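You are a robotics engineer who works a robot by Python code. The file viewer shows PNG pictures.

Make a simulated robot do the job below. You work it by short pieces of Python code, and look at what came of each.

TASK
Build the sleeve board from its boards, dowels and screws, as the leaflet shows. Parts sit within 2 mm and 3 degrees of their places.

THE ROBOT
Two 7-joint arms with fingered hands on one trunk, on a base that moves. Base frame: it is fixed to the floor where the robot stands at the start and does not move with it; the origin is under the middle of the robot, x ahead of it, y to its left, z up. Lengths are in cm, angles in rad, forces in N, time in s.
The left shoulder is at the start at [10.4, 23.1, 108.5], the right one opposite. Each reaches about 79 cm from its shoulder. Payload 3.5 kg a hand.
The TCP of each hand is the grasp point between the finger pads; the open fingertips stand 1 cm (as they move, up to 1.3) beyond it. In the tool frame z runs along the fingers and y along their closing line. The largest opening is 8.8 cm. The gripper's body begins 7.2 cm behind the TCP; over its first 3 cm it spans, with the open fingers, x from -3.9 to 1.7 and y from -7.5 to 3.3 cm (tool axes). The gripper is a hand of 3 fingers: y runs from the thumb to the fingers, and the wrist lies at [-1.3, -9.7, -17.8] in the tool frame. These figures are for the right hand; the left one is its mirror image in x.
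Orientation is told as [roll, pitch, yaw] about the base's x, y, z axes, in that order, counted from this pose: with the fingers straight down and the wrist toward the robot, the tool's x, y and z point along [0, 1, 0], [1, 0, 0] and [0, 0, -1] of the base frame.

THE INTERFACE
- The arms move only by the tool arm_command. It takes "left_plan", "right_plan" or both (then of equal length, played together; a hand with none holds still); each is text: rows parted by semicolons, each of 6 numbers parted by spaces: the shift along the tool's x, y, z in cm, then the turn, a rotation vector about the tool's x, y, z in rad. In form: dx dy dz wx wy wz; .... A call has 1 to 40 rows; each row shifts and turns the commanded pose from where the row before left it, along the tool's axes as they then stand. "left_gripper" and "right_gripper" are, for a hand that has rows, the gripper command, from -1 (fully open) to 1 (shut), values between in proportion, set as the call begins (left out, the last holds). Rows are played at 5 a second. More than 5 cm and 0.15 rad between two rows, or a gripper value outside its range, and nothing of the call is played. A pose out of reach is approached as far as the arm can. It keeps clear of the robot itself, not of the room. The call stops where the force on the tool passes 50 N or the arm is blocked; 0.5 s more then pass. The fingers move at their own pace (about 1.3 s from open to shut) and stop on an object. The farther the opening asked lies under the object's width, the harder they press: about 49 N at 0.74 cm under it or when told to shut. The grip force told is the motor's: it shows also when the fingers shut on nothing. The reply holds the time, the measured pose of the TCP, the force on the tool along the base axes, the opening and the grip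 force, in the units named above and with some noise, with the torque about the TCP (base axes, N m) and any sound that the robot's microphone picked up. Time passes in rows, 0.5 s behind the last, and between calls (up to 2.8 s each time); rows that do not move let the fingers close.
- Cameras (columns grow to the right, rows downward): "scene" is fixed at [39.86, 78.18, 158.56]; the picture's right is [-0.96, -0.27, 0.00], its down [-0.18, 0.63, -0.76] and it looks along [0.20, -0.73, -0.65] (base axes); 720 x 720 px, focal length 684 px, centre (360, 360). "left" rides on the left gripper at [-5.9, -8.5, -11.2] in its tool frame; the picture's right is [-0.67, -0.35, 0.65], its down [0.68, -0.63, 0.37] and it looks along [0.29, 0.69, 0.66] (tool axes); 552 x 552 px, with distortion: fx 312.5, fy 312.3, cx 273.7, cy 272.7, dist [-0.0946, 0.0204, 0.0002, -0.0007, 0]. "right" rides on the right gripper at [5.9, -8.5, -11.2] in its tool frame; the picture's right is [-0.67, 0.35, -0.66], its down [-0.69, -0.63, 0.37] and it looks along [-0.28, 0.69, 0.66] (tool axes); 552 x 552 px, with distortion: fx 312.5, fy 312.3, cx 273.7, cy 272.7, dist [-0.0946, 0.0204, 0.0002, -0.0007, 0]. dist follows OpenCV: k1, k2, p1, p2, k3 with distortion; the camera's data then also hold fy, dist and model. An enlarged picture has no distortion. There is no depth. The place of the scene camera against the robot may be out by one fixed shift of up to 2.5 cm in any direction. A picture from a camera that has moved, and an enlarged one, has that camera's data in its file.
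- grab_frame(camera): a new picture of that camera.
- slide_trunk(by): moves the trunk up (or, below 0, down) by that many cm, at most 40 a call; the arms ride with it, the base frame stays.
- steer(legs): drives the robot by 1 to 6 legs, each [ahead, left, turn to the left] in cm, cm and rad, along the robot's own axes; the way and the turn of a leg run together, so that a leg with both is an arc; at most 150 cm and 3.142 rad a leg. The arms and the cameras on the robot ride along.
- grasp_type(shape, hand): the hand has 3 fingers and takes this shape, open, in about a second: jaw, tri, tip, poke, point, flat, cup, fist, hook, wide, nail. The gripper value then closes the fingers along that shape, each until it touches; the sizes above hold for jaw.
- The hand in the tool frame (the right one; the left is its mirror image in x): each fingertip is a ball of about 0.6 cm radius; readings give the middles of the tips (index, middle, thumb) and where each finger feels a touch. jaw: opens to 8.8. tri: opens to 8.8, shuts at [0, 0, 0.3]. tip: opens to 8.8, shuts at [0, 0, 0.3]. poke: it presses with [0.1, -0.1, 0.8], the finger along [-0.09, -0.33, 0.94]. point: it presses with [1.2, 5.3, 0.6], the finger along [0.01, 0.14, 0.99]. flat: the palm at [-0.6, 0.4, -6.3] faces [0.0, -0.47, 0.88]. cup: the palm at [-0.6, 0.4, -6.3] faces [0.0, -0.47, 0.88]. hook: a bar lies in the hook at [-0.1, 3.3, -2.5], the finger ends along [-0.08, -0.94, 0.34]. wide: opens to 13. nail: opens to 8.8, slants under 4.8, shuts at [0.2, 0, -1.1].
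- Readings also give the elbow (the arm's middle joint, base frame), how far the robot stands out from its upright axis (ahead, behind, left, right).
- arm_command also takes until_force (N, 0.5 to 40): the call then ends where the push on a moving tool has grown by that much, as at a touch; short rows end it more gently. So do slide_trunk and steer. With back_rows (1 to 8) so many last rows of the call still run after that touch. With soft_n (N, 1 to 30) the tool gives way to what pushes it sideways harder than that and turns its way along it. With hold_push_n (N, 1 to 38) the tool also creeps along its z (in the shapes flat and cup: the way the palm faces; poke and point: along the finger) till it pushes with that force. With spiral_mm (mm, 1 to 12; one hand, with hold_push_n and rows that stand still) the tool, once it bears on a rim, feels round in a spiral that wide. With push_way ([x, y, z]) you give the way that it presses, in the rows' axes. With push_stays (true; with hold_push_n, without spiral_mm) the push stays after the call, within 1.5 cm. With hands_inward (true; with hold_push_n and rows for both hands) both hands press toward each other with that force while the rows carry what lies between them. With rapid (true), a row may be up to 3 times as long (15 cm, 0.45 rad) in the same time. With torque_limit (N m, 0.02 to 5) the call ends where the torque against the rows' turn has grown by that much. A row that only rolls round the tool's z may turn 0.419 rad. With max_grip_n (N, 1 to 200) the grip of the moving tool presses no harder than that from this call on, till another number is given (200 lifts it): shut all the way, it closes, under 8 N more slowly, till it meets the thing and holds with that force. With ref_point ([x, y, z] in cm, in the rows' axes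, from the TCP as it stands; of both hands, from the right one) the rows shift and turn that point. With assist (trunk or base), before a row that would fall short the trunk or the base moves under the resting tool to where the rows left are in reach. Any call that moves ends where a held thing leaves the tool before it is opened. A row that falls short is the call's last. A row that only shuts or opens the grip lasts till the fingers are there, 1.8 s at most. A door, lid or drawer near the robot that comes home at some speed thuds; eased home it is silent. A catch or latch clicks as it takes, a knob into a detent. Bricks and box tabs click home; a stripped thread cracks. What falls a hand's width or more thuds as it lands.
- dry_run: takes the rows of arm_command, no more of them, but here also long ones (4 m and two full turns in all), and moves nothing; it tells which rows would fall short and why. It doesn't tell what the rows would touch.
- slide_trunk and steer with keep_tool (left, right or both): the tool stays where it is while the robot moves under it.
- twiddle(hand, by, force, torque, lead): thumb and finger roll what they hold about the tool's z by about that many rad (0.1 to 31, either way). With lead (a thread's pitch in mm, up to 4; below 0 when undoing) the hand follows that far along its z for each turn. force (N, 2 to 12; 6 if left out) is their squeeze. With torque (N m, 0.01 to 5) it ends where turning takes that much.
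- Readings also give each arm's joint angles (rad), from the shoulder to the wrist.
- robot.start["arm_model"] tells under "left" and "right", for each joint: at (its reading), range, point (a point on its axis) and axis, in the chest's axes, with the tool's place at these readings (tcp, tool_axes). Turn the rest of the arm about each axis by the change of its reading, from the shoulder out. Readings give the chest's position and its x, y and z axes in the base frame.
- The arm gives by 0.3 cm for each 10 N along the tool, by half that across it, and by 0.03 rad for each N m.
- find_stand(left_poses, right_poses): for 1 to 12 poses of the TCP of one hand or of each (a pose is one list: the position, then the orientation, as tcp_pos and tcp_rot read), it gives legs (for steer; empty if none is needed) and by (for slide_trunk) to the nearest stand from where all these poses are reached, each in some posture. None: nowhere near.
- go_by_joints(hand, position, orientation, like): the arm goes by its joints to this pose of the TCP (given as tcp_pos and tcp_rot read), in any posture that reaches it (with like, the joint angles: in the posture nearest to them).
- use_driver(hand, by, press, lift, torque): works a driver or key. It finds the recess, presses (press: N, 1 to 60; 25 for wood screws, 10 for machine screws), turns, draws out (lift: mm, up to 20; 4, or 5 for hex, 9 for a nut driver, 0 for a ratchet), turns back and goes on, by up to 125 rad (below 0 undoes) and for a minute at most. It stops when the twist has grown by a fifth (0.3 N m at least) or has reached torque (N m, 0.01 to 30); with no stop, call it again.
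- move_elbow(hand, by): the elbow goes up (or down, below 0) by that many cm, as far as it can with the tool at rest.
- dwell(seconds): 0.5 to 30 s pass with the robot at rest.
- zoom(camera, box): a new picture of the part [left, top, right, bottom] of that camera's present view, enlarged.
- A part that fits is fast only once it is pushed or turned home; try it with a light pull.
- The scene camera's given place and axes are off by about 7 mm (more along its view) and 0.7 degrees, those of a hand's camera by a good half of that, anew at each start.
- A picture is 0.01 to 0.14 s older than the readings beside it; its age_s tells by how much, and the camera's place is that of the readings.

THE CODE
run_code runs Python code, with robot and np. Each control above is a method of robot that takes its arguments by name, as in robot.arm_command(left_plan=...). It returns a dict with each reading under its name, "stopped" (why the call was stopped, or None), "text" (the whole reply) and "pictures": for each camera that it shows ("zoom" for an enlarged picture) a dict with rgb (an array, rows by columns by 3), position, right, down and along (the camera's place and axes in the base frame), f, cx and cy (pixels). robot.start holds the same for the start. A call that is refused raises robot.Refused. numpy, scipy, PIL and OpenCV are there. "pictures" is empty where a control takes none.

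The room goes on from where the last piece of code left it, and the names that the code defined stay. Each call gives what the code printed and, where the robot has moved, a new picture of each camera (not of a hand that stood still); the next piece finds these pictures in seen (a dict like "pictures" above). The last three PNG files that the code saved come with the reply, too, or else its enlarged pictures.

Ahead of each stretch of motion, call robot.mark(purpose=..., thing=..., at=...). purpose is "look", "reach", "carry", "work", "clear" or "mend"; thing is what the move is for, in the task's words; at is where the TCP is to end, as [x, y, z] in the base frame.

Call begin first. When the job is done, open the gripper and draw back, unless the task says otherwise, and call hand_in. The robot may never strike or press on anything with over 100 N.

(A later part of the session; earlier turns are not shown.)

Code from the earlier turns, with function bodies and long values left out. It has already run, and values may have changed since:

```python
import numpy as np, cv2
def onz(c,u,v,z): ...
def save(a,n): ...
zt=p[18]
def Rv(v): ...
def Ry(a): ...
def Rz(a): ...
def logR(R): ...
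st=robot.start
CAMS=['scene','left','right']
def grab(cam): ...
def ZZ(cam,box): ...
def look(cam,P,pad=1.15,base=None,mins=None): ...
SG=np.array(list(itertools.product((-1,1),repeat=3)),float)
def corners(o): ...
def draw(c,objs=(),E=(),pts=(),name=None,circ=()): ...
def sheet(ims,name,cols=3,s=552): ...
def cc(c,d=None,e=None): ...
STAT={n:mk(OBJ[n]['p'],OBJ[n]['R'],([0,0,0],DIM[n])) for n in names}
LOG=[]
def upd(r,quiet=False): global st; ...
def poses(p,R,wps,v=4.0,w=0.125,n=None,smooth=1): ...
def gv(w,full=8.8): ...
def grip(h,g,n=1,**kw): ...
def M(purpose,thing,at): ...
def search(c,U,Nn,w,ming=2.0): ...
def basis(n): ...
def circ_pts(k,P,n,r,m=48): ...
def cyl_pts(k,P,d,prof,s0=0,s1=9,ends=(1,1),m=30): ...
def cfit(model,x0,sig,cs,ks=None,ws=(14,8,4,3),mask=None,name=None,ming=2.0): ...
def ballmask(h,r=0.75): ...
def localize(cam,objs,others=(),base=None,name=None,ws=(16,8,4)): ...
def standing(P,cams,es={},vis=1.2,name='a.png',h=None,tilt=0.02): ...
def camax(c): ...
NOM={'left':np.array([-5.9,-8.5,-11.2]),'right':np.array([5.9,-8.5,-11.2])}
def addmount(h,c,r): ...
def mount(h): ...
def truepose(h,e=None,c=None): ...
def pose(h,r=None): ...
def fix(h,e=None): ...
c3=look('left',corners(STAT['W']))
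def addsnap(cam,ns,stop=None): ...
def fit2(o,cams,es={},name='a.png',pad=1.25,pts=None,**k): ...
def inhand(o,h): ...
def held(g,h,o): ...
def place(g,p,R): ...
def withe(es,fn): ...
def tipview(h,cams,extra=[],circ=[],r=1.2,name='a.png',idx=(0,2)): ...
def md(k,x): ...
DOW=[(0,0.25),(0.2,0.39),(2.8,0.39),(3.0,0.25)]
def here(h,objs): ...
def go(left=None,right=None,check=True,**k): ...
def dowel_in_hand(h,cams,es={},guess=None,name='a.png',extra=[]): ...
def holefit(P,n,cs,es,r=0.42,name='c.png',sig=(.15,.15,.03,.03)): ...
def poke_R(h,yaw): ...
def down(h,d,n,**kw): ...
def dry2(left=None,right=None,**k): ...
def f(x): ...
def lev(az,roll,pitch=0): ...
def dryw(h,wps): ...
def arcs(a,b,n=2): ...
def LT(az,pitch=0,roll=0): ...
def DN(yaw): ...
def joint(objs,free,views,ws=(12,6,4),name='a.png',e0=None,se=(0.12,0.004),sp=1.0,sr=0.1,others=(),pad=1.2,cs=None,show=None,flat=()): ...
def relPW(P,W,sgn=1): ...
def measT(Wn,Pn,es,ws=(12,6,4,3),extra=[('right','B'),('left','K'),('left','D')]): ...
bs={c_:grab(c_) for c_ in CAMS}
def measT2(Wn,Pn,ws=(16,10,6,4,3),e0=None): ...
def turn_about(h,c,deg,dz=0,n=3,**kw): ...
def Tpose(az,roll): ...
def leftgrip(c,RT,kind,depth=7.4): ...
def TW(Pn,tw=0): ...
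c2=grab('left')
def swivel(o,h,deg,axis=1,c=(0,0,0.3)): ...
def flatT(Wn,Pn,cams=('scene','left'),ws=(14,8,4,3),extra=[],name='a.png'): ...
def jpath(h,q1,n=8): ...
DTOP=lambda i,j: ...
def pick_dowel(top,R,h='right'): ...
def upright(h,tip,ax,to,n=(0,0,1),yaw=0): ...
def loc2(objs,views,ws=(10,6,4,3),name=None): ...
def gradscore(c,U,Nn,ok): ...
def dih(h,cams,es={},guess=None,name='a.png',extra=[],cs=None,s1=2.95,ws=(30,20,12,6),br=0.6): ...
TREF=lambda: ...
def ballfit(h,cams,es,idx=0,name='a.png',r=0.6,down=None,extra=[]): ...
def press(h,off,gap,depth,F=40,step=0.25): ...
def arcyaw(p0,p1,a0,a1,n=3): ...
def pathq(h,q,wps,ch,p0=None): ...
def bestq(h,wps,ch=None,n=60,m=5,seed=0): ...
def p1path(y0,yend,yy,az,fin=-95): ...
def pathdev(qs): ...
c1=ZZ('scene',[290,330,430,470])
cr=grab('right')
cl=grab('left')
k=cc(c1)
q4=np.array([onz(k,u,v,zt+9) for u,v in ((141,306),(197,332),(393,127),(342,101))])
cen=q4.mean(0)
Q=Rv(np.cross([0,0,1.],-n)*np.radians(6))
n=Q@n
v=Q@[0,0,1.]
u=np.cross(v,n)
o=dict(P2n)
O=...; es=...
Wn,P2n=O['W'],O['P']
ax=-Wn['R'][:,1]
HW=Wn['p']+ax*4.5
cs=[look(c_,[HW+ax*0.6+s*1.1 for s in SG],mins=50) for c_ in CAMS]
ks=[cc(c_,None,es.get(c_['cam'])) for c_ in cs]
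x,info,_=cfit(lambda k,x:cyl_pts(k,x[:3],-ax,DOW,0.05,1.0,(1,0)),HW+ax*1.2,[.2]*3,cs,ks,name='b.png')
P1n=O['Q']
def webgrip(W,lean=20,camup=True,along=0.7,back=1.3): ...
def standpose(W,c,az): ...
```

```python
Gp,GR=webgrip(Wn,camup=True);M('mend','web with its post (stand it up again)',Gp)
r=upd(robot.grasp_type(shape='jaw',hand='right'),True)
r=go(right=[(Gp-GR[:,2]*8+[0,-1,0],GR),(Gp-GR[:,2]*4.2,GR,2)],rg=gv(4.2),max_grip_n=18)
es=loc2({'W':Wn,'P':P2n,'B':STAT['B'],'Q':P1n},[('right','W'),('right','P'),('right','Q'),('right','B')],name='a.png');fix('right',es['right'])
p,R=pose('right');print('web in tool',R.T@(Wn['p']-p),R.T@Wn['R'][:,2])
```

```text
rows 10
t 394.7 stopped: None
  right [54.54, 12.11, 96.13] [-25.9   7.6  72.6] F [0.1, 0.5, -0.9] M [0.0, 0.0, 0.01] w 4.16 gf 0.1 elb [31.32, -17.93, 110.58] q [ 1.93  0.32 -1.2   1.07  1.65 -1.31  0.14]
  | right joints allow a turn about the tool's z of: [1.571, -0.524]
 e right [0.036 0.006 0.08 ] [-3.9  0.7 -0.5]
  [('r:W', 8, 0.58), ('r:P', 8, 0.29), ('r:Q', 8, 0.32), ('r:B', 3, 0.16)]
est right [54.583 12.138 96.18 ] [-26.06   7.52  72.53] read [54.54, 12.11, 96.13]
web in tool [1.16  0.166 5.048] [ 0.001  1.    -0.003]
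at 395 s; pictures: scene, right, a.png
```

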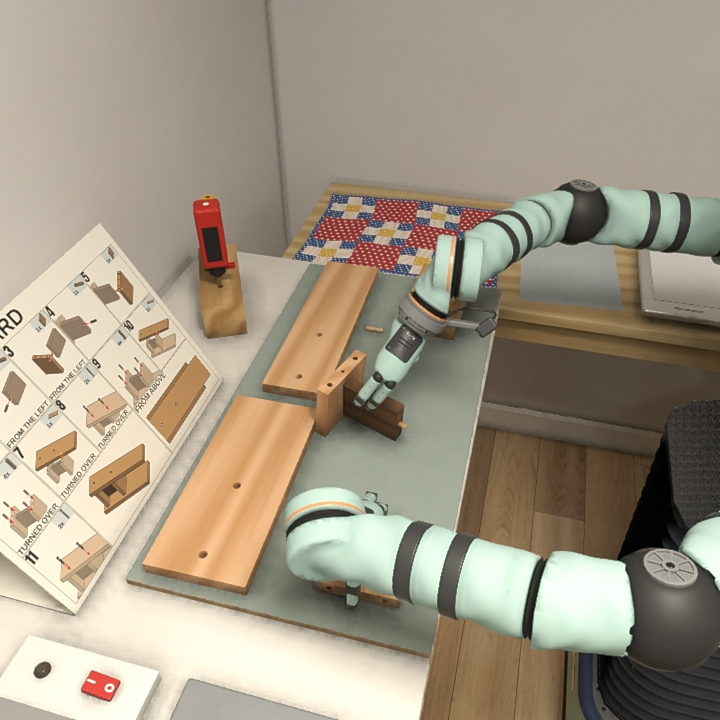

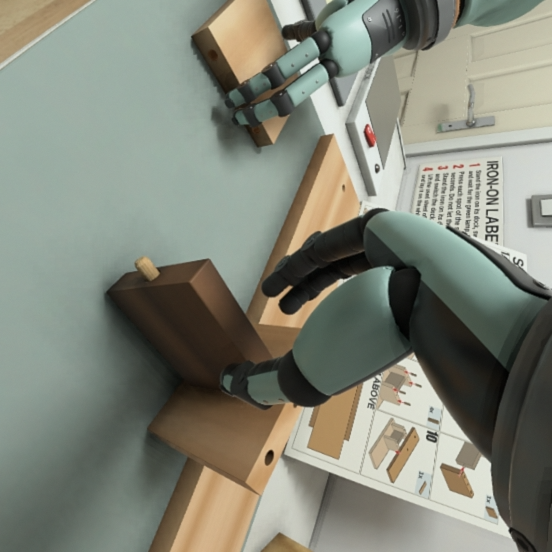

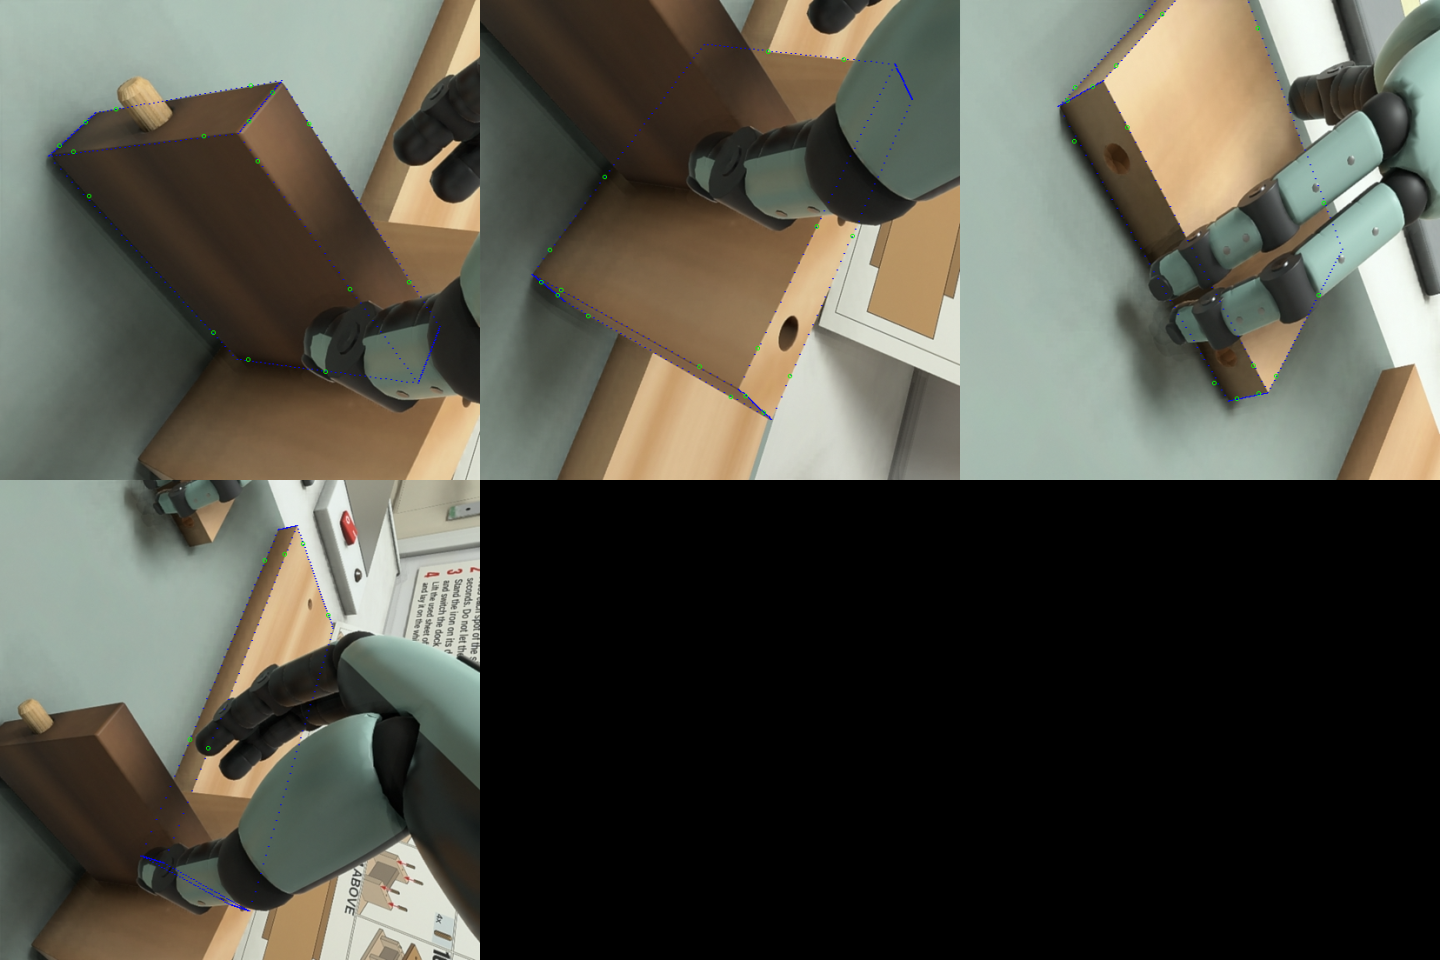

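```python
r=go(right=[(Gp+GR[:,1]*0.08,GR,1.3)],until_force=5,quiet=True);print(r['stopped'])
r=grip('right',1.0,n=3,max_grip_n=16);print(st['right_touch'])
fix('right');gW=inhand(Wn,'right');gT=inhand(P2n,'right');p,R=pose('right')
sp=place(gW,*standpose(Wn,[53,6],50));sp=(sp[0]+[0,0,2.2],sp[1])
w=[(p+[-1.2,0.3,3],R,1.5),(p+[-2,-1.5,6],R@Rv(logR(R.T@sp[1])*0.35)),(sp[0]+[0,0,3],R@Rv(logR(R.T@sp[1])*0.9)),sp]
low=min(corners(dict(P2n,p=P_+R_@gT[0],R=R_@gT[1]))[:,2].min() for P_,R_ in poses(p,R,w)[4:]);print('lowest corner on the way',low)
assert low>zt+1.9
M('mend','web with its post (stand it up again)',sp[0]-[0,0,2.2])
r=go(right=w);fix('right')
o=held(gT,'right',P2n);ow=held(gW,'right',Wn)
c1=look('scene',np.concatenate([corners(o),corners(ow)]),1.3);c2=grab('right');c3=grab('left')
sheet([draw(c_,[o,ow]) for c_ in (c1,c2,c3)],'a.png',3)
```

```text
None
t 398.8 stopped: None
  right [56.14, 11.48, 92.36] [-25.9   7.4  72.5] F [-1.0, -1.6, 0.5] M [0.05, -0.01, 0.03] w 0.92 gf 16.8 elb [31.52, -17.72, 108.24] q [ 1.86  0.3  -1.21  1.02  1.59 -1.24  0.07]
  | right_touch: [[0.56, 0.74, 0.37], [-0.89, 0.89, 0.28], [0.02, -1.08, 0.31]]
  | right joints allow a turn about the tool's z of: [1.745, -0.524]
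  tips [[0.49, 1.02, 0.4], [-0.88, 1.14, 0.3], [-0.01, -1.38, 0.38]]
[[0.56, 0.74, 0.37], [-0.89, 0.89, 0.28], [0.02, -1.08, 0.31]]
est right [56.156 11.383 92.381] [-25.91   7.55  72.54] read [56.14, 11.48, 92.36]
lowest corner on the way 88.73012508078195
Traceback (most recent call last):
  File "code148", line 7, in <module>
    assert low>zt+1.9
           ^^^^^^^^^^
AssertionError
at 399 s; pictures: scene, right
```

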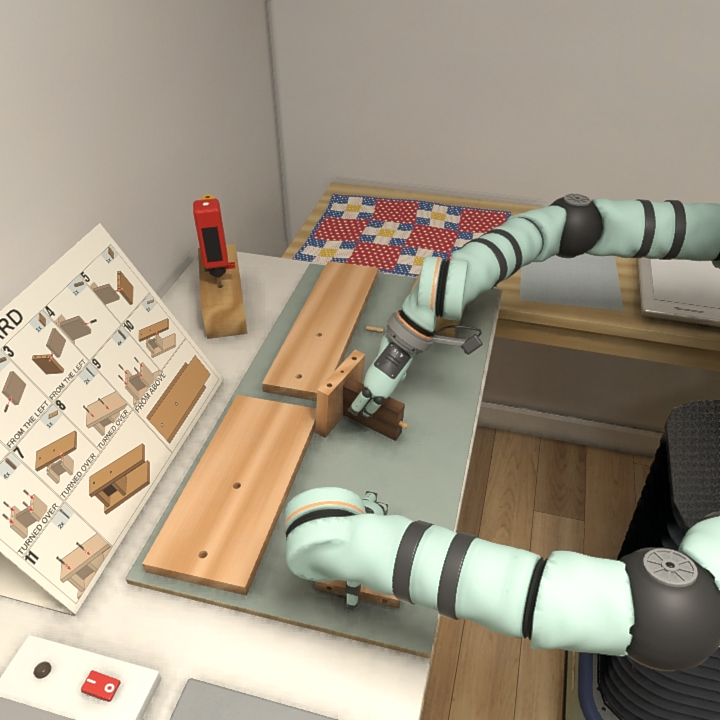

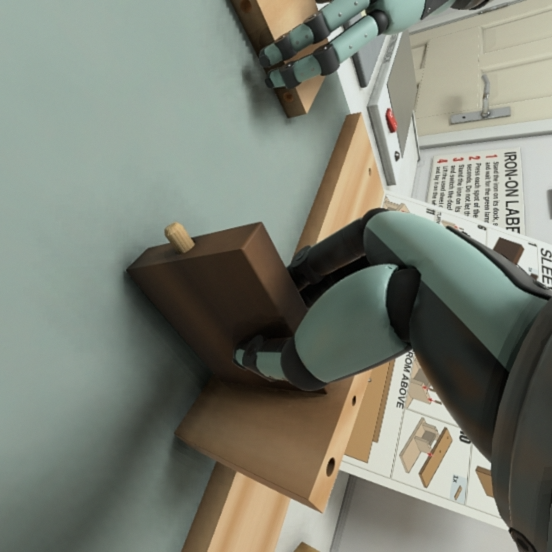

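```python
w=[(p+[-1.2,0.3,4],R,1.8),(p+[-2,-1.5,7.5],R@Rv(logR(R.T@sp[1])*0.35)),(sp[0]+[0,0,4],R@Rv(logR(R.T@sp[1])*0.9)),sp]
print([round(corners(dict(P2n,p=P_+R_@gT[0],R=R_@gT[1]))[:,2].min(),1) for P_,R_ in poses(p,R,w)])
M('mend','web with its post (stand it up again)',sp[0]-[0,0,2.2])
r=go(right=w);fix('right')
o=held(gT,'right',P2n);ow=held(gW,'right',Wn)
c1=look('scene',np.concatenate([corners(o),corners(ow)]),1.3);c2=grab('right');c3=grab('left')
sheet([draw(c_,[o,ow]) for c_ in (c1,c2,c3)],'a.png',3)
```

```text
[np.float64(87.6), np.float64(88.8), np.float64(90.2), np.float64(90.9), np.float64(91.0), np.float64(90.9), np.float64(90.7), np.float64(90.7), np.float64(90.7), np.float64(90.8), np.float64(90.7), np.float64(90.5), np.float64(90.2), np.float64(90.1), np.float64(90.0), np.float64(90.1), np.float64(90.2), np.float64(90.4), np.float64(90.7), np.float64(91.1), np.float64(91.5), np.float64(91.5), np.float64(90.6), np.float64(89.7), np.float64(89.3)]
rows 25
t 404.3 stopped: None
  right [52.54, 4.94, 95.11] [ 70.5   0.3 -39.6] F [-0.3, -0.3, -1.6] M [-0.02, 0.04, -0.03] w 0.88 gf 15.5 elb [24.18, -25.49, 86.12] q [ 1.04  0.28 -0.68  1.88  0.27 -1.58  2.69]
  | right_touch: [[0.58, 0.72, 0.37], [-0.84, 0.64, 0.32], [-0.04, -1.12, 0.23]]
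  | right joints allow a turn about the tool's z of: [0.873, -2.094]
est right [52.519  4.939 95.104] [ 70.43   0.21 -39.62] read [52.54, 4.94, 95.11]
at 404 s; pictures: scene, right, a.png
```

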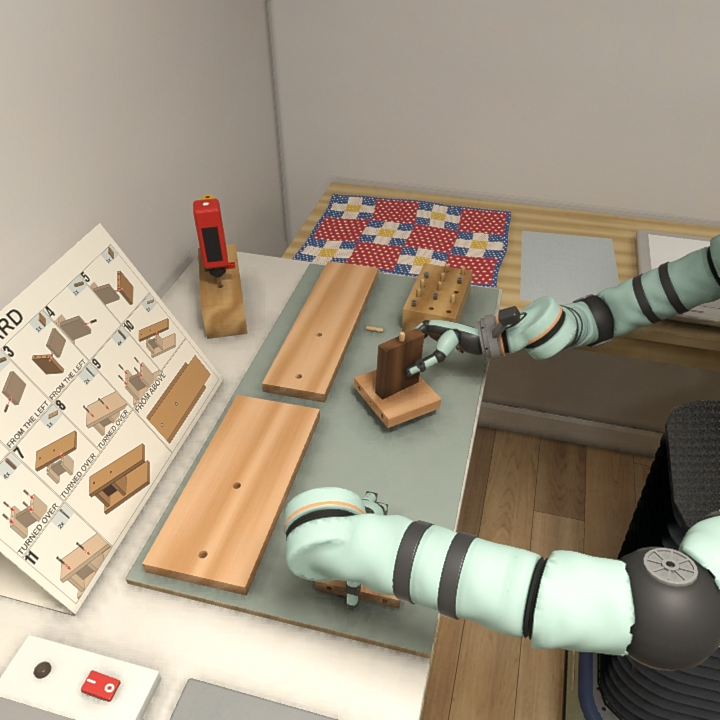

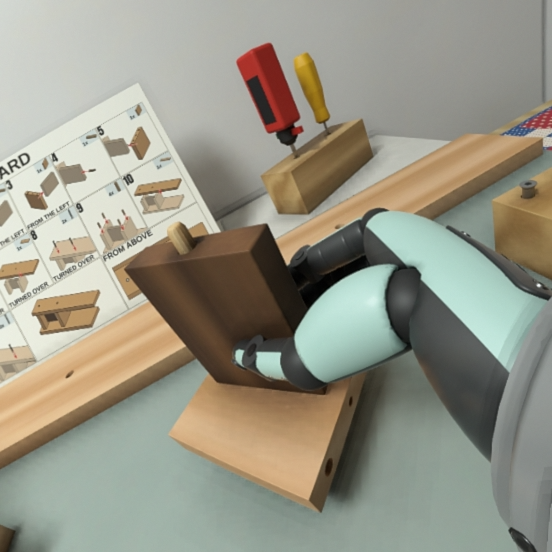

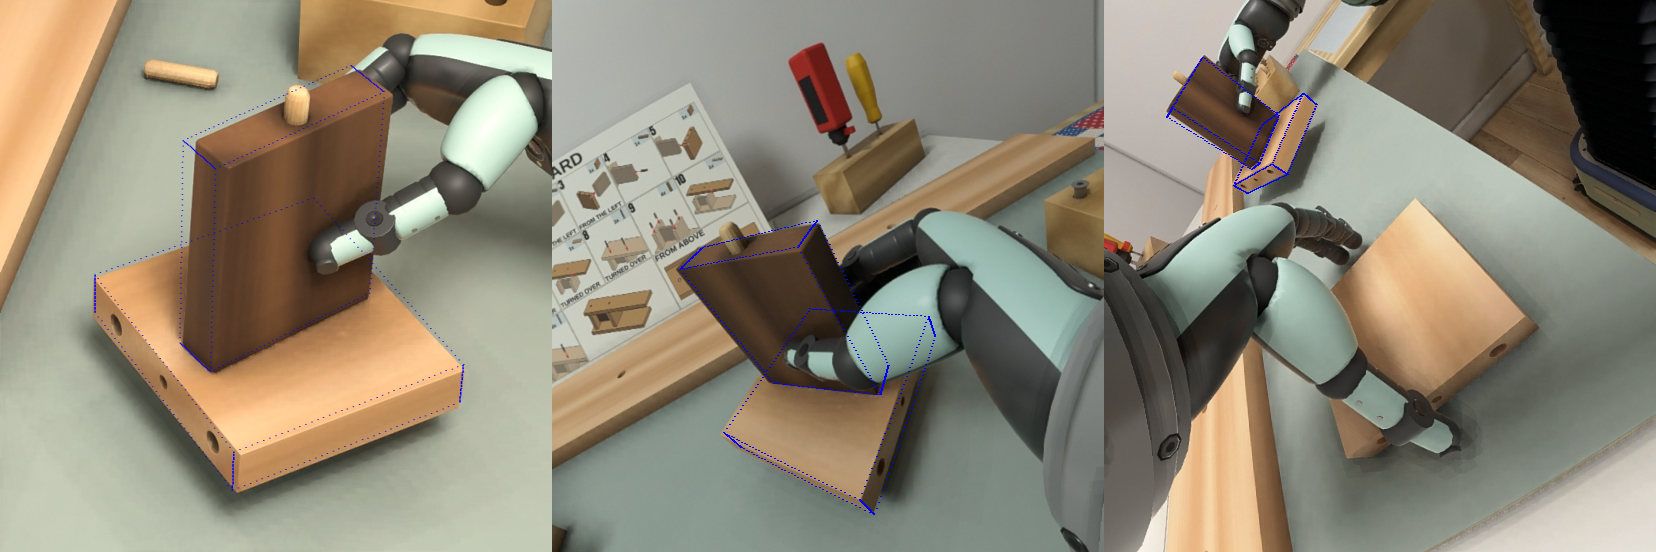

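```python
O,es=joint({'W':ow,'P':o,'B':STAT['B'],'D':STAT['D'],'Q':P1n},['W','P'],[(c_,n_) for n_ in 'WP' for c_ in CAMS]+[('right','B'),('right','D'),('left','Q')],ws=(24,14,8,4,3),name=None)
relPW(O['P'],O['W']);Wn,P2n=O['W'],O['P'];fix('right',es['right']);gW=inhand(Wn,'right');gT=inhand(P2n,'right')
sp=place(gW,*standpose(Wn,[53,6],50))
r=go(right=[(sp[0]+[0,0,0.4],sp[1],0.9)],quiet=True)
r=go(right=[(sp[0]-[0,0,0.25],sp[1],0.2)],smooth=0,until_force=5);fix('right')
Wn,P2n,es=flatT(held(gW,'right',Wn),held(gT,'right',P2n),cams=CAMS,extra=[('right','B'),('left','P1')])
```

```text
W [52.984  5.996 95.819] d [-0.223  0.098  0.029] drot [ 1.49 -2.15  1.81] sd [0.007 0.022 0.018] [0.09 0.07 0.12]
P [53.19   6.125 90.349] d [-0.03   0.199 -0.021] drot [ 1.32 -2.03  1.54] sd [0.008 0.019 0.02 ] [0.08 0.08 0.06]
 e left [-0.069 -0.018  0.085] [ 0.9  4.2 -1.4]
 e right [ 0.07   0.067 -0.106] [-1.  -0.2  1. ]
  [('s:W', 9, 0.46), ('l:W', 6, 0.61), ('r:W', 9, 0.46), ('s:P', 9, 0.38), ('l:P', 9, 0.53), ('r:P', 7, 0.26), ('r:B', 3, 0.34), ('r:D', 9, 0.05), ('l:Q', 9, 0.23)]
post in web frame [0.044 5.475 0.02 ] post normal in web [ 0.005  1.    -0.001] twist deg 7.66
est right [52.352  4.926 95.062] [ 70.4    0.22 -39.59] read [52.54, 4.94, 95.11]
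rows 3
t 406.7 stopped: None
  right [52.17, 4.97, 92.83] [ 67.4   0.9 -41.7] F [0.3, 0.7, 1.1] M [0.01, 0.01, -0.01] w 0.89 gf 16.3 elb [22.89, -23.53, 84.58] q [ 0.98  0.2  -0.65  1.86  0.22 -1.61  2.63]
  | right_touch: [[0.66, 0.66, 0.43], [-0.8, 0.72, 0.29], [0.13, -1.08, 0.35]]
  | right joints allow a turn about the tool's z of: [0.698, -4.712]
est right [52.19   4.985 92.86 ] [ 67.35   0.93 -41.67] read [52.17, 4.97, 92.83]
W [52.899  6.122 93.546] d [0.041 0.119 0.081] drot [ 0.1  -0.1  -0.34] sd [0.006 0.01  0.007] [0.08 0.07 0.1 ]
P [52.881  6.096 88.065] d [ 0.023  0.093 -0.   ] drot [0.   0.   0.16] sd [0.006 0.007 1.   ] [5.73 5.73 0.06]
 e left [ 0.008 -0.024  0.107] [-0.4  0.2 -0.1]
 e right [-0.064  0.119  0.042] [ 0.9  2.6 -0.5]
  [('s:W', 9, 0.47), ('l:W', 9, 0.55), ('r:W', 9, 0.25), ('s:P', 9, 0.32), ('l:P', 9, 0.59), ('r:P', 7, 0.49), ('r:B', 3, 0.29), ('l:P1', 9, 0.23)]
post in web frame [0.045 5.481 0.001] post normal in web [ 0.003  1.    -0.   ] twist deg 7.16
yaws -137.55 -130.39
at 407 s; pictures: scene, right, a.png
```

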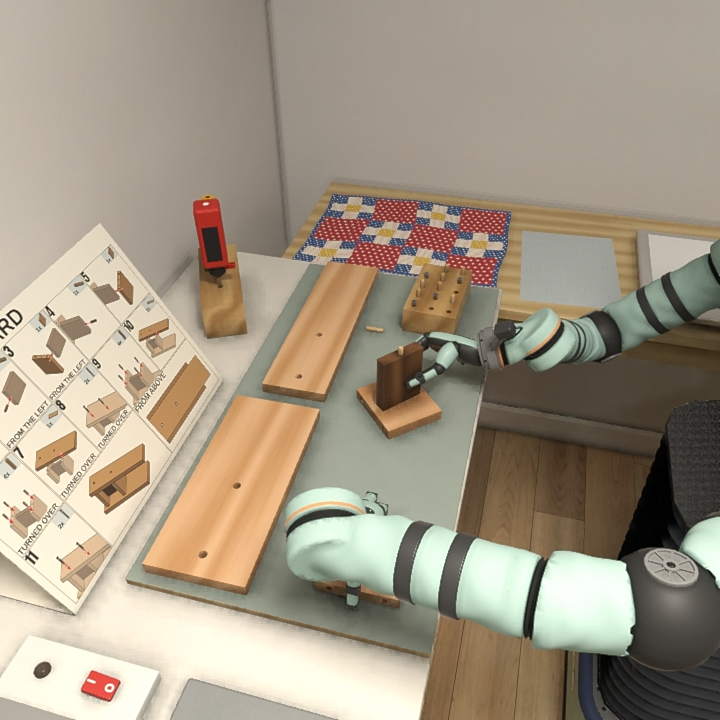

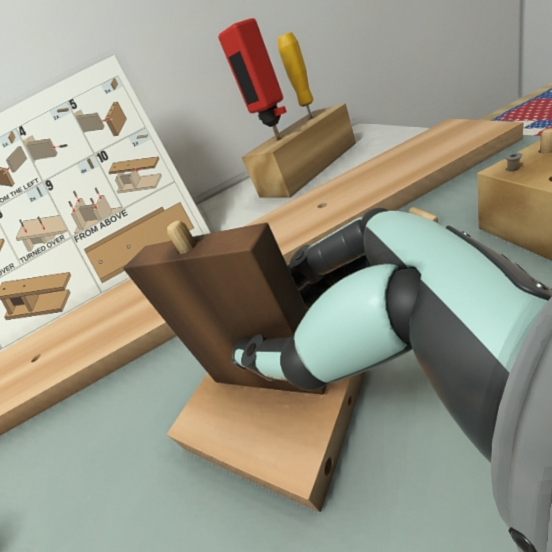

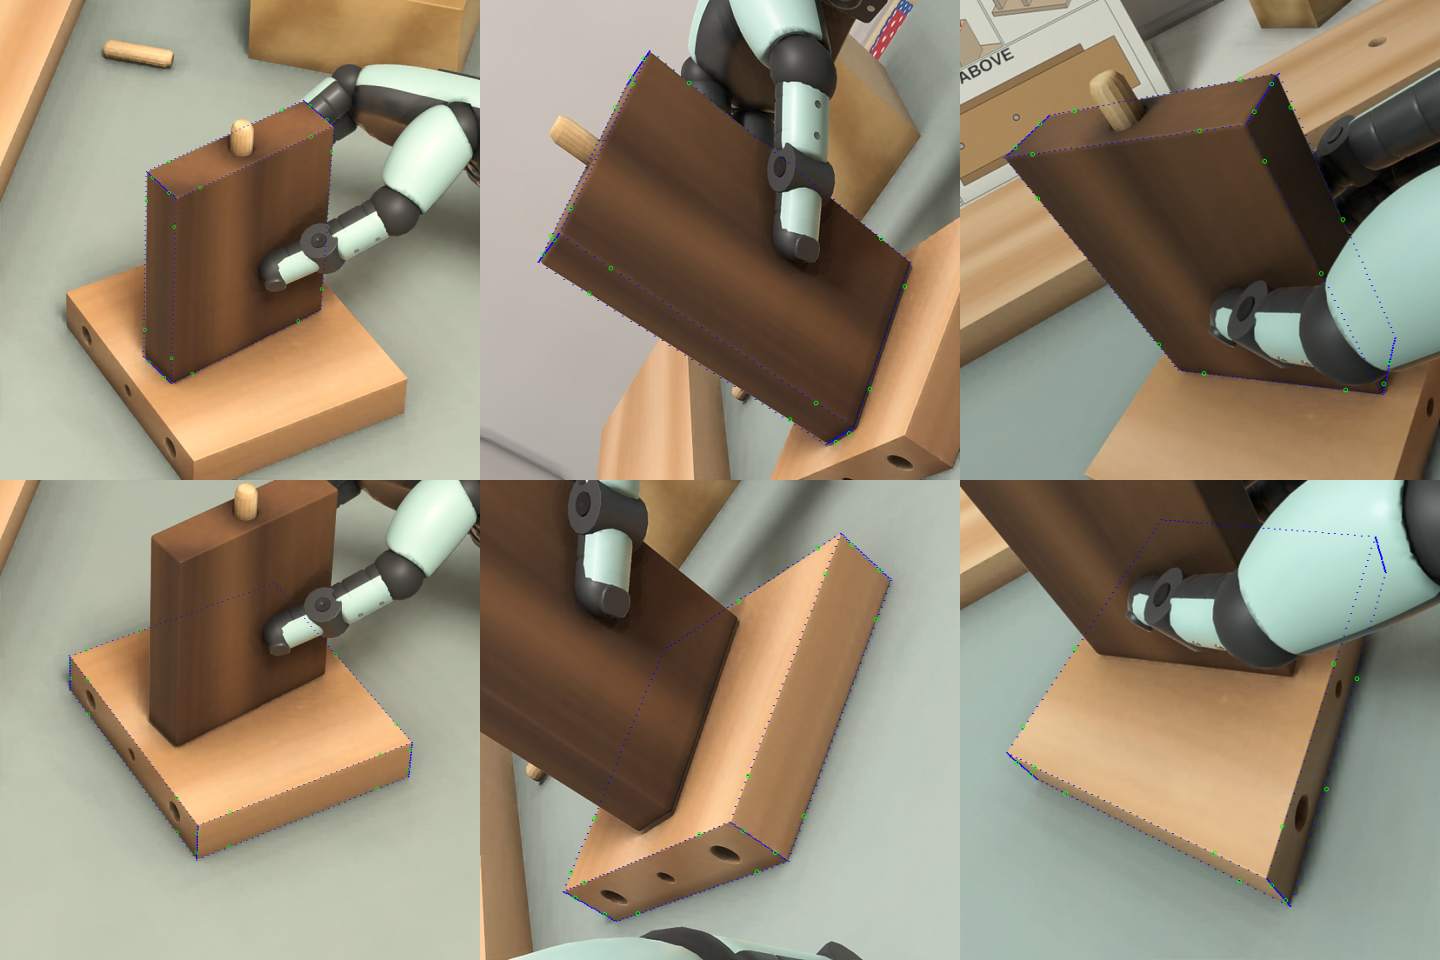

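```python
M('carry','second post (slide a corner over the table edge)',[42.95,28,zt+1.35])
r=grip('left',gv(7.5,13),n=2,max_grip_n=6);print(st['left_touch'],st['right_contact_force'])
pl,Rl=pose('left')
r=go(left=[([42.95,28.0,pl[2]],DN(-143),1.2)],w=0.09)
pl,Rl=pose('left')
o=dict(STAT['P1']);o['p']=np.array([pl[0]+0.15,pl[1]+0.15,zt+0.89]);o['R']=Rz(-53)
c1=look('scene',corners(o),1.3,base=bs['scene']);c2=look('left',corners(o),1.2)
O,es=joint({'Q':o},['Q'],[('scene','Q'),('left','Q')],cs=[c1,c2],ws=(30,16,8,4),flat=('Q',),se=(0.08,0.002));P1n=O['Q'];print(np.degrees(logR(P1n['R'])))
```

```text
t 407.9 stopped: None
  left [50.59, 33.59, 88.53] [  0.2  -0.1 -89.8] F [0.5, -0.2, 3.0] M [0.06, 0.03, -0.01] w 8.83 gf 5.5 elb [22.86, 45.13, 109.78] q [ 1.62  1.26 -1.44  1.08 -1.21  1.63  1.14]
  | left_touch: [[-0.54, 4.51, -0.36], [0.91, 4.44, 0.33], [-0.11, -4.47, -0.41]]
  | right_touch: [[0.52, 0.73, 0.36], [-0.93, 0.71, 0.31], [0.15, -1.09, 0.28]]
  | left joints allow a turn about the tool's z of: [0.698, -1.047]
  tips [[-0.56, 5.01, 0.18], [0.91, 4.92, 0.31], [0.0, -5.13, 0.08]]
[[-0.54, 4.51, -0.36], [0.91, 4.44, 0.33], [-0.11, -4.47, -0.41]] [0.6, 1.1, 2.7]
rows 13
t 411.6 stopped: None
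  left [42.88, 27.95, 88.51] [  -0.3   -0.1 -143. ] F [0.9, 1.8, 2.3] M [0.07, -0.02, 0.04] w 8.86 gf 5.8 elb [24.5, 42.45, 111.88] q [ 1.76  1.18 -1.59  1.31 -1.46  2.06  0.39]
  | left_touch: [[-0.51, 4.45, -0.49], [0.81, 4.36, 0.24], [-0.07, -4.63, -0.43]]
  | right_touch: [[0.61, 0.71, 0.38], [-0.89, 0.77, 0.26], [0.11, -1.12, 0.27]]
  | left joints allow a turn about the tool's z of: [4.363, -1.745]
Q [43.331 28.189 88.065] d [ 0.301  0.089 -0.   ] drot [ 0.   -0.    1.18] sd [0.016 0.016 1.   ] [5.73 5.73 0.11]
 e left [ 0.102  0.168 -0.317] [-1.5  1.3 -0.6]
  [('s:Q', 4, 0.73), ('l:Q', 9, 0.33)]
[  0.      0.    -51.818]
at 412 s; pictures: scene, left, a.png
```

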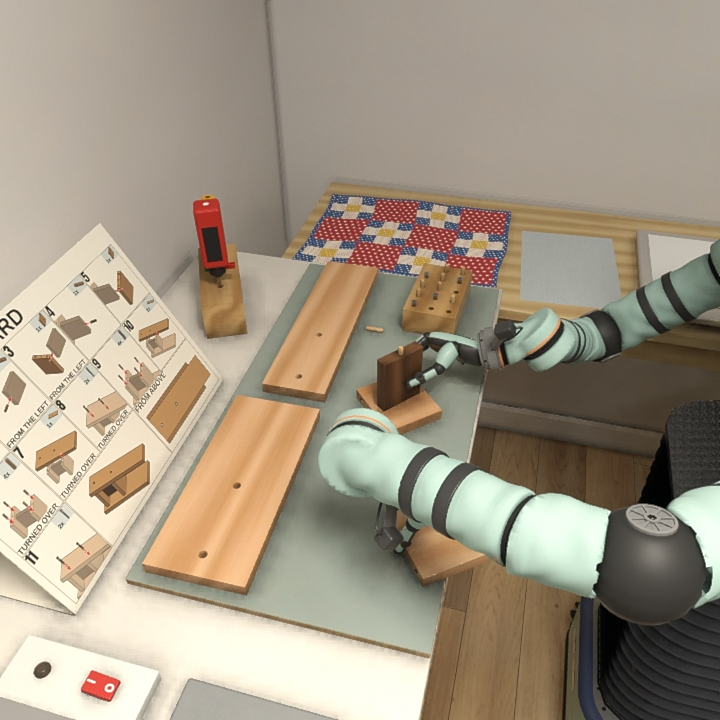

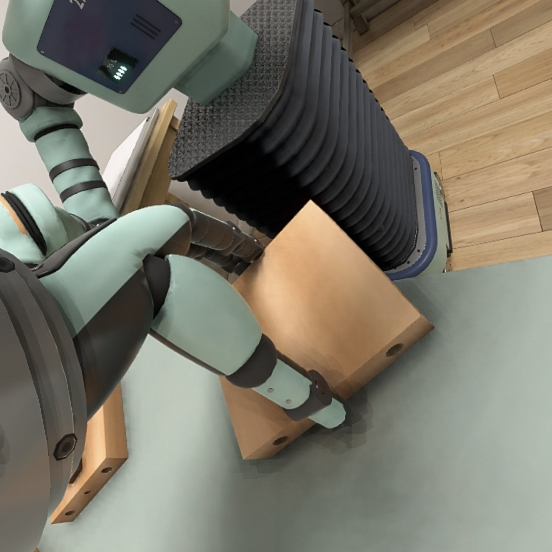

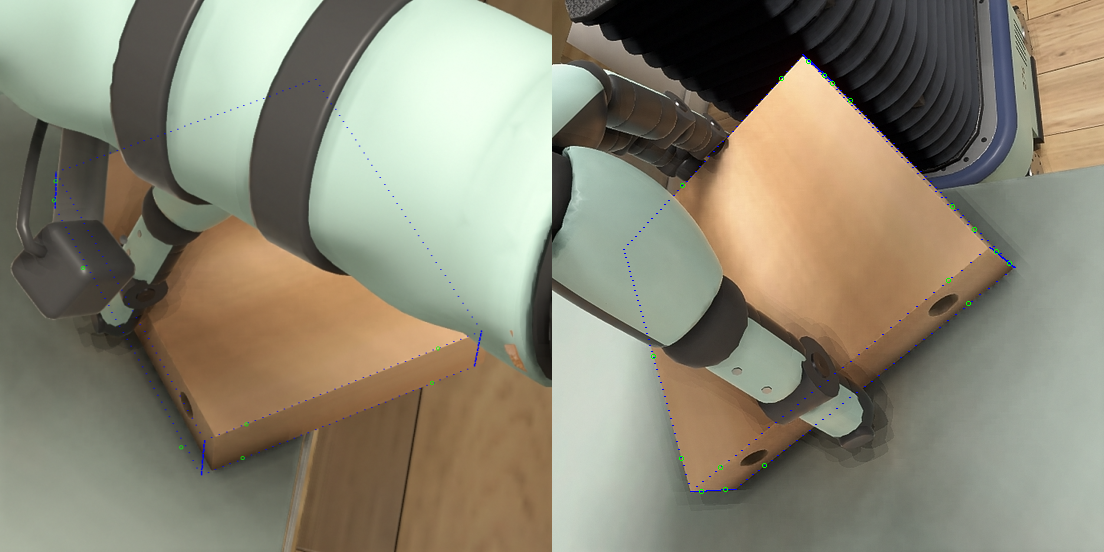

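```python
o['p']=np.array([43.05,28.05,zt+0.89]);o['R']=Rz(-52.3)
O,es=joint({'Q':o},['Q'],[('left','Q'),('scene','Q')],cs=[c2,c1],ws=(8,5,3),flat=('Q',),se=(0.06,0.002));P1n=O['Q'];print(np.degrees(logR(P1n['R'])))
k=cc(c2,None,es['left']);print('mat edge',onz(k,546,166,zt),onz(k,460,180,zt))
```

```text
Q [43.071 27.98  88.065] d [ 0.021 -0.07   0.   ] drot [0.   0.   0.39] sd [0.009 0.009 1.   ] [5.73 5.73 0.1 ]
 e left [-0.008 -0.009 -0.089] [0.1 0.7 0.1]
  [('l:Q', 9, 0.33), ('s:Q', 5, 0.55)]
[  0.      0.    -51.911]
mat edge [41.25  36.613 87.175] [41.288 34.795 87.175]
at 412 s; pictures: a.png
```

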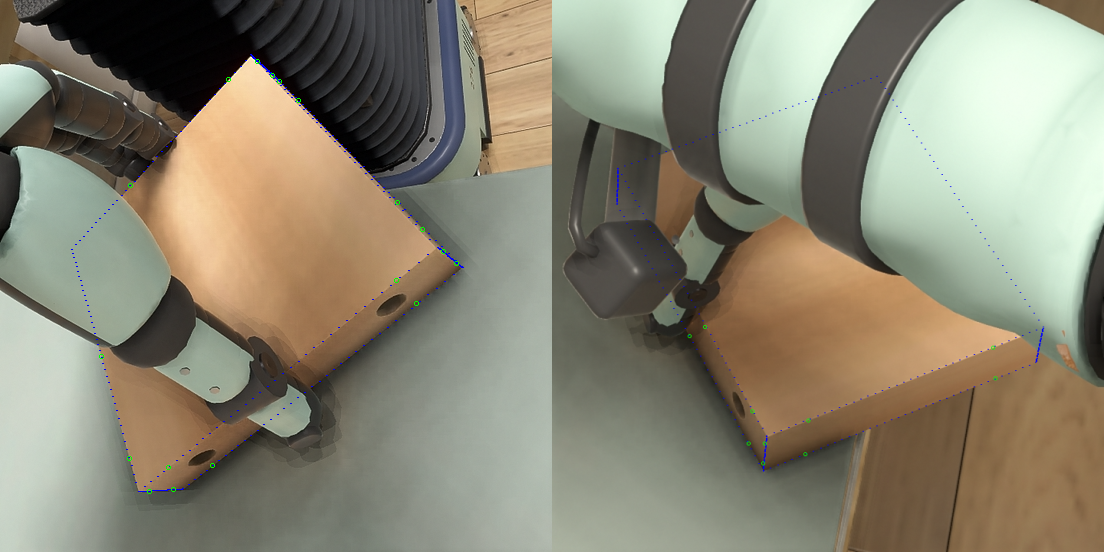

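```python
pl,Rl=pose('left');M('clear','second post',pl+[0,0,5])
r=go(left=[(pl+[0,0,0.15],Rl)],lg=gv(11.5,13),quiet=True,max_grip_n=20)
r=go(left=[(pl+[0,0,2.5],Rl,2),(pl+[-1.5,1.2,5.5],DN(-155))],quiet=True)
r=upd(robot.grasp_type(shape='jaw',hand='left'),True)
az=-60;d=np.array([np.cos(np.radians(az)),np.sin(np.radians(az)),0]);G=P1n['p']+P1n['R']@[-3.05,-2.65,0];G[2]=zt+0.9;print(G)
w=[(G-5.5*d+[0,0,5.5],LT(az,30)),(G-5*d+[0,0,1.0],LT(az,4)),(G-3.6*d,LT(az))]
print(min((P_+R_@NOM['left'])[2] for P_,R_ in poses(*pose('left'),w)))
M('reach','second post',G)
r=go(left=w,lg=gv(4.2))
O,es=joint({'Q':P1n,'W':Wn,'P':P2n,'B':STAT['B']},['Q'],[('scene','Q'),('left','Q'),('left','P'),('left','W')],ws=(14,8,4),flat=('Q',),show=['Q','P']);P1n=O['Q'];print(np.degrees(logR(P1n['R'])))
```

```text
[39.104 28.745 88.075]
96.57530121376408
rows 21
t 421.2 stopped: None
  left [37.45, 31.67, 88.12] [149.6  89.9 -90.6] F [-0.8, 0.5, 0.1] M [0.02, 0.0, -0.04] w 4.17 gf 0.2 elb [4.37, 52.51, 114.56] q [ 1.58  1.94 -1.89  2.06 -0.36  0.62 -1.88]
  | right_touch: [[0.65, 0.71, 0.32], [-0.88, 0.68, 0.29], [0.08, -1.09, 0.3]]
  | left joints allow a turn about the tool's z of: [0.349, -5.411]
Q [43.115 28.025 88.065] d [ 0.045  0.045 -0.   ] drot [ 0.    0.   -0.05] sd [0.005 0.007 1.   ] [5.73 5.73 0.06]
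 e left [-0.033  0.092 -0.223] [3.2 1.1 1. ]
  [('s:Q', 9, 0.41), ('l:Q', 8, 0.52), ('l:P', 7, 1.23), ('l:W', 6, 0.66)]
[  0.      0.    -51.961]
at 421 s; pictures: scene, left, a.png
```

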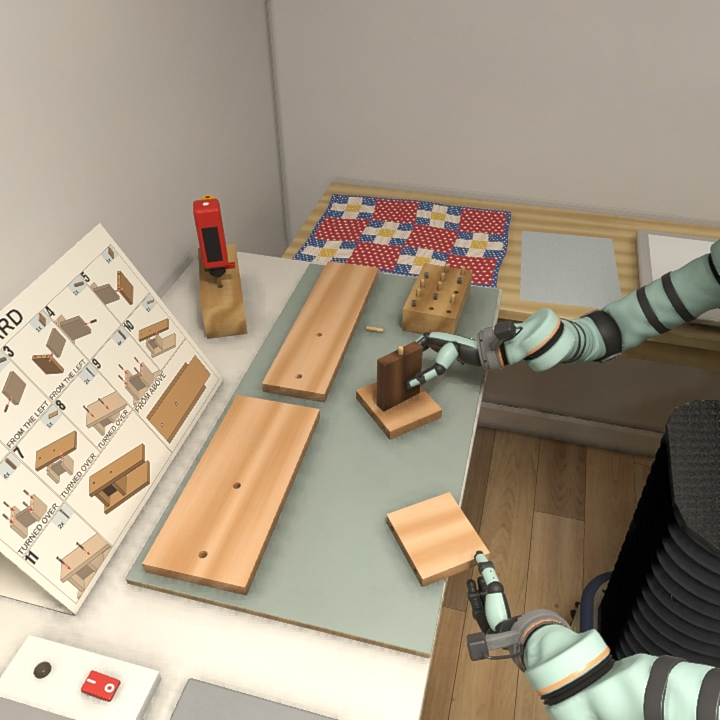

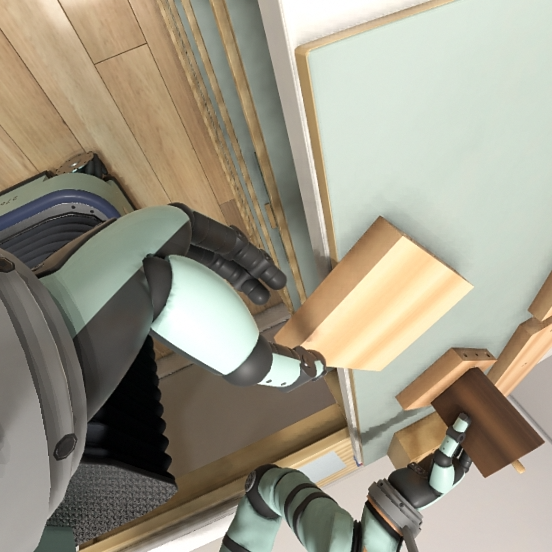

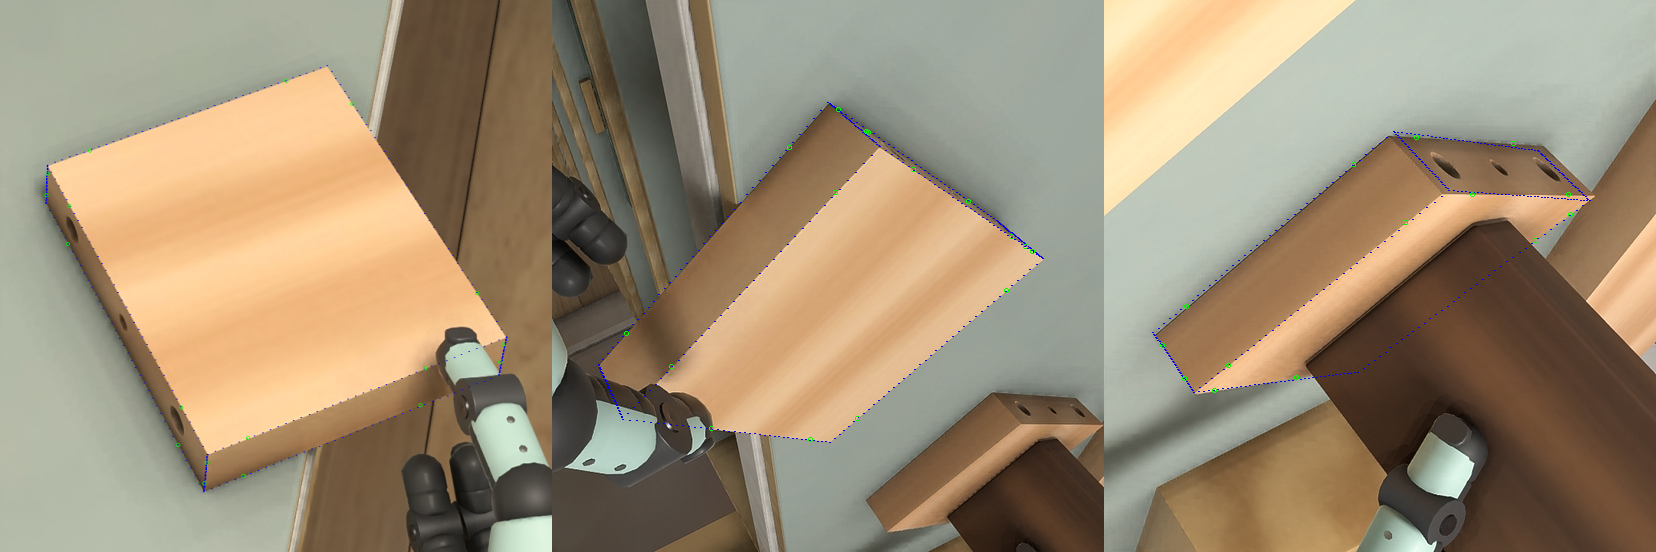

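```python
fix('left',es['left']*0.6);G=P1n['p']+P1n['R']@[-3.05,-2.65,0];G[2]=zt+0.85
r=go(left=[(G,LT(-60),1.5)],until_force=6,quiet=True);print(r['stopped'])
r=grip('left',1.0,n=3,max_grip_n=14);print(st['left_touch'])
assert all(t is not None for t in st['left_touch'])
fix('left');gQ=inhand(P1n,'left');pl,Rl=pose('left')
M('carry','second post onto the web dowel',[49,6,99])
up=place(gQ,[47,19,102.5],Rz(-50))
r=go(left=[(pl+[0.2,-0.3,2.0],Rl,1.0),(pl+[1,-3,10],Rl,3),up]);fix('left')
O,es=joint({'Q':held(gQ,'left',P1n),'W':Wn,'P':P2n,'B':STAT['B'],'D':STAT['D']},['Q','W','P'],[('scene','Q'),('left','Q'),('scene','P'),('right','P'),('left','P'),('scene','W'),('left','W'),('right','W'),('right','D'),('right','B'),('left','B')],ws=(30,16,8,4,3),flat=('P',))
P1n,Wn,P2n=O['Q'],O['W'],O['P'];relPW(P2n,Wn)
yawv=lambda o:np.degrees(np.arctan2(o['R'][1,1],o['R'][0,1]));print(yawv(P2n),yawv(P1n))
```

```text
est left [37.459 31.783 88.104] [169.55  89.83 -70.61] read [37.45, 31.67, 88.12]
None
t 425.1 stopped: None
  left [39.16, 28.81, 87.96] [ 115.6   89.8 -124.6] F [-0.6, -1.4, -0.1] M [0.01, 0.02, -0.04] w 0.87 gf 13.8 elb [6.28, 52.52, 113.91] q [ 1.6   1.86 -1.86  2.08 -0.38  0.52 -1.76]
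  | left_touch: [[-0.68, 0.65, 0.43], [0.93, 0.72, 0.29], [-0.05, -1.09, 0.31]]
  | right_touch: [[0.58, 0.67, 0.36], [-0.86, 0.68, 0.27], [0.08, -1.07, 0.28]]
  | left joints allow a turn about the tool's z of: [0.349, -5.585]
  tips [[-0.67, 0.97, 0.48], [0.9, 1.15, 0.29], [-0.03, -1.36, 0.32]]
[[-0.68, 0.65, 0.43], [0.93, 0.72, 0.29], [-0.05, -1.09, 0.31]]
est left [39.188 28.788 87.99 ] [ 121.65   89.76 -118.54] read [39.16, 28.81, 87.96]
rows 9
t 427.6 stopped: None
  left [42.91, 19.48, 102.3] [ 128.4   89.8 -109.8] F [-0.5, -0.6, -0.8] M [0.0, 0.05, 0.02] w 0.91 gf 13.8 elb [9.42, 50.95, 116.49] q [ 1.94  1.78 -1.65  2.17 -1.05  0.61 -0.7 ]
  | left_touch: [[-0.29, 0.81, 0.38], [0.92, 0.59, 0.31], [0.03, -1.03, 0.33]]
  | right_touch: [[0.68, 0.71, 0.39], [-0.81, 0.73, 0.3], [0.09, -1.08, 0.37]]
  | left joints allow a turn about the tool's z of: [0.349, -5.061]
est left [ 42.931  19.543 102.339] [ 134.07   89.77 -104.21] read [42.91, 19.48, 102.3]
Q [ 46.84   18.495 102.094] d [-0.041 -0.416 -0.324] drot [-3.31  6.09 -4.13] sd [0.01  0.048 0.046] [0.11 0.12 0.06]
W [52.923  6.081 93.519] d [ 0.025 -0.041 -0.027] drot [-0.06  0.19  1.22] sd [0.009 0.012 0.013] [0.09 0.1  0.12]
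P [52.914  6.091 88.065] d [ 0.034 -0.005 -0.   ] drot [0.   0.   3.87] sd [0.008 0.01  1.   ] [5.73 5.73 0.06]
 e left [-0.006 -0.046  0.042] [-0.2  0.2  1. ]
 e right [0.034 0.106 0.007] [ 0.2 -0.1  1.1]
  [('s:Q', 8, 0.2), ('l:Q', 6, 0.23), ('s:P', 7, 0.32), ('r:P', 7, 0.12), ('l:P', 0, None), ('s:W', 8, 0.55), ('l:W', 0, None), ('r:W', 8, 0.35), ('r:D', 9, 0.07), ('r:B', 3, 0.27), ('l:B', 5, 0.13)]
post in web frame [-0.004  5.454 -0.005] post normal in web [-0.     1.     0.002] twist deg 4.52
-133.6797022122659 35.88737466426819
at 429 s; pictures: scene, left, a.png
```

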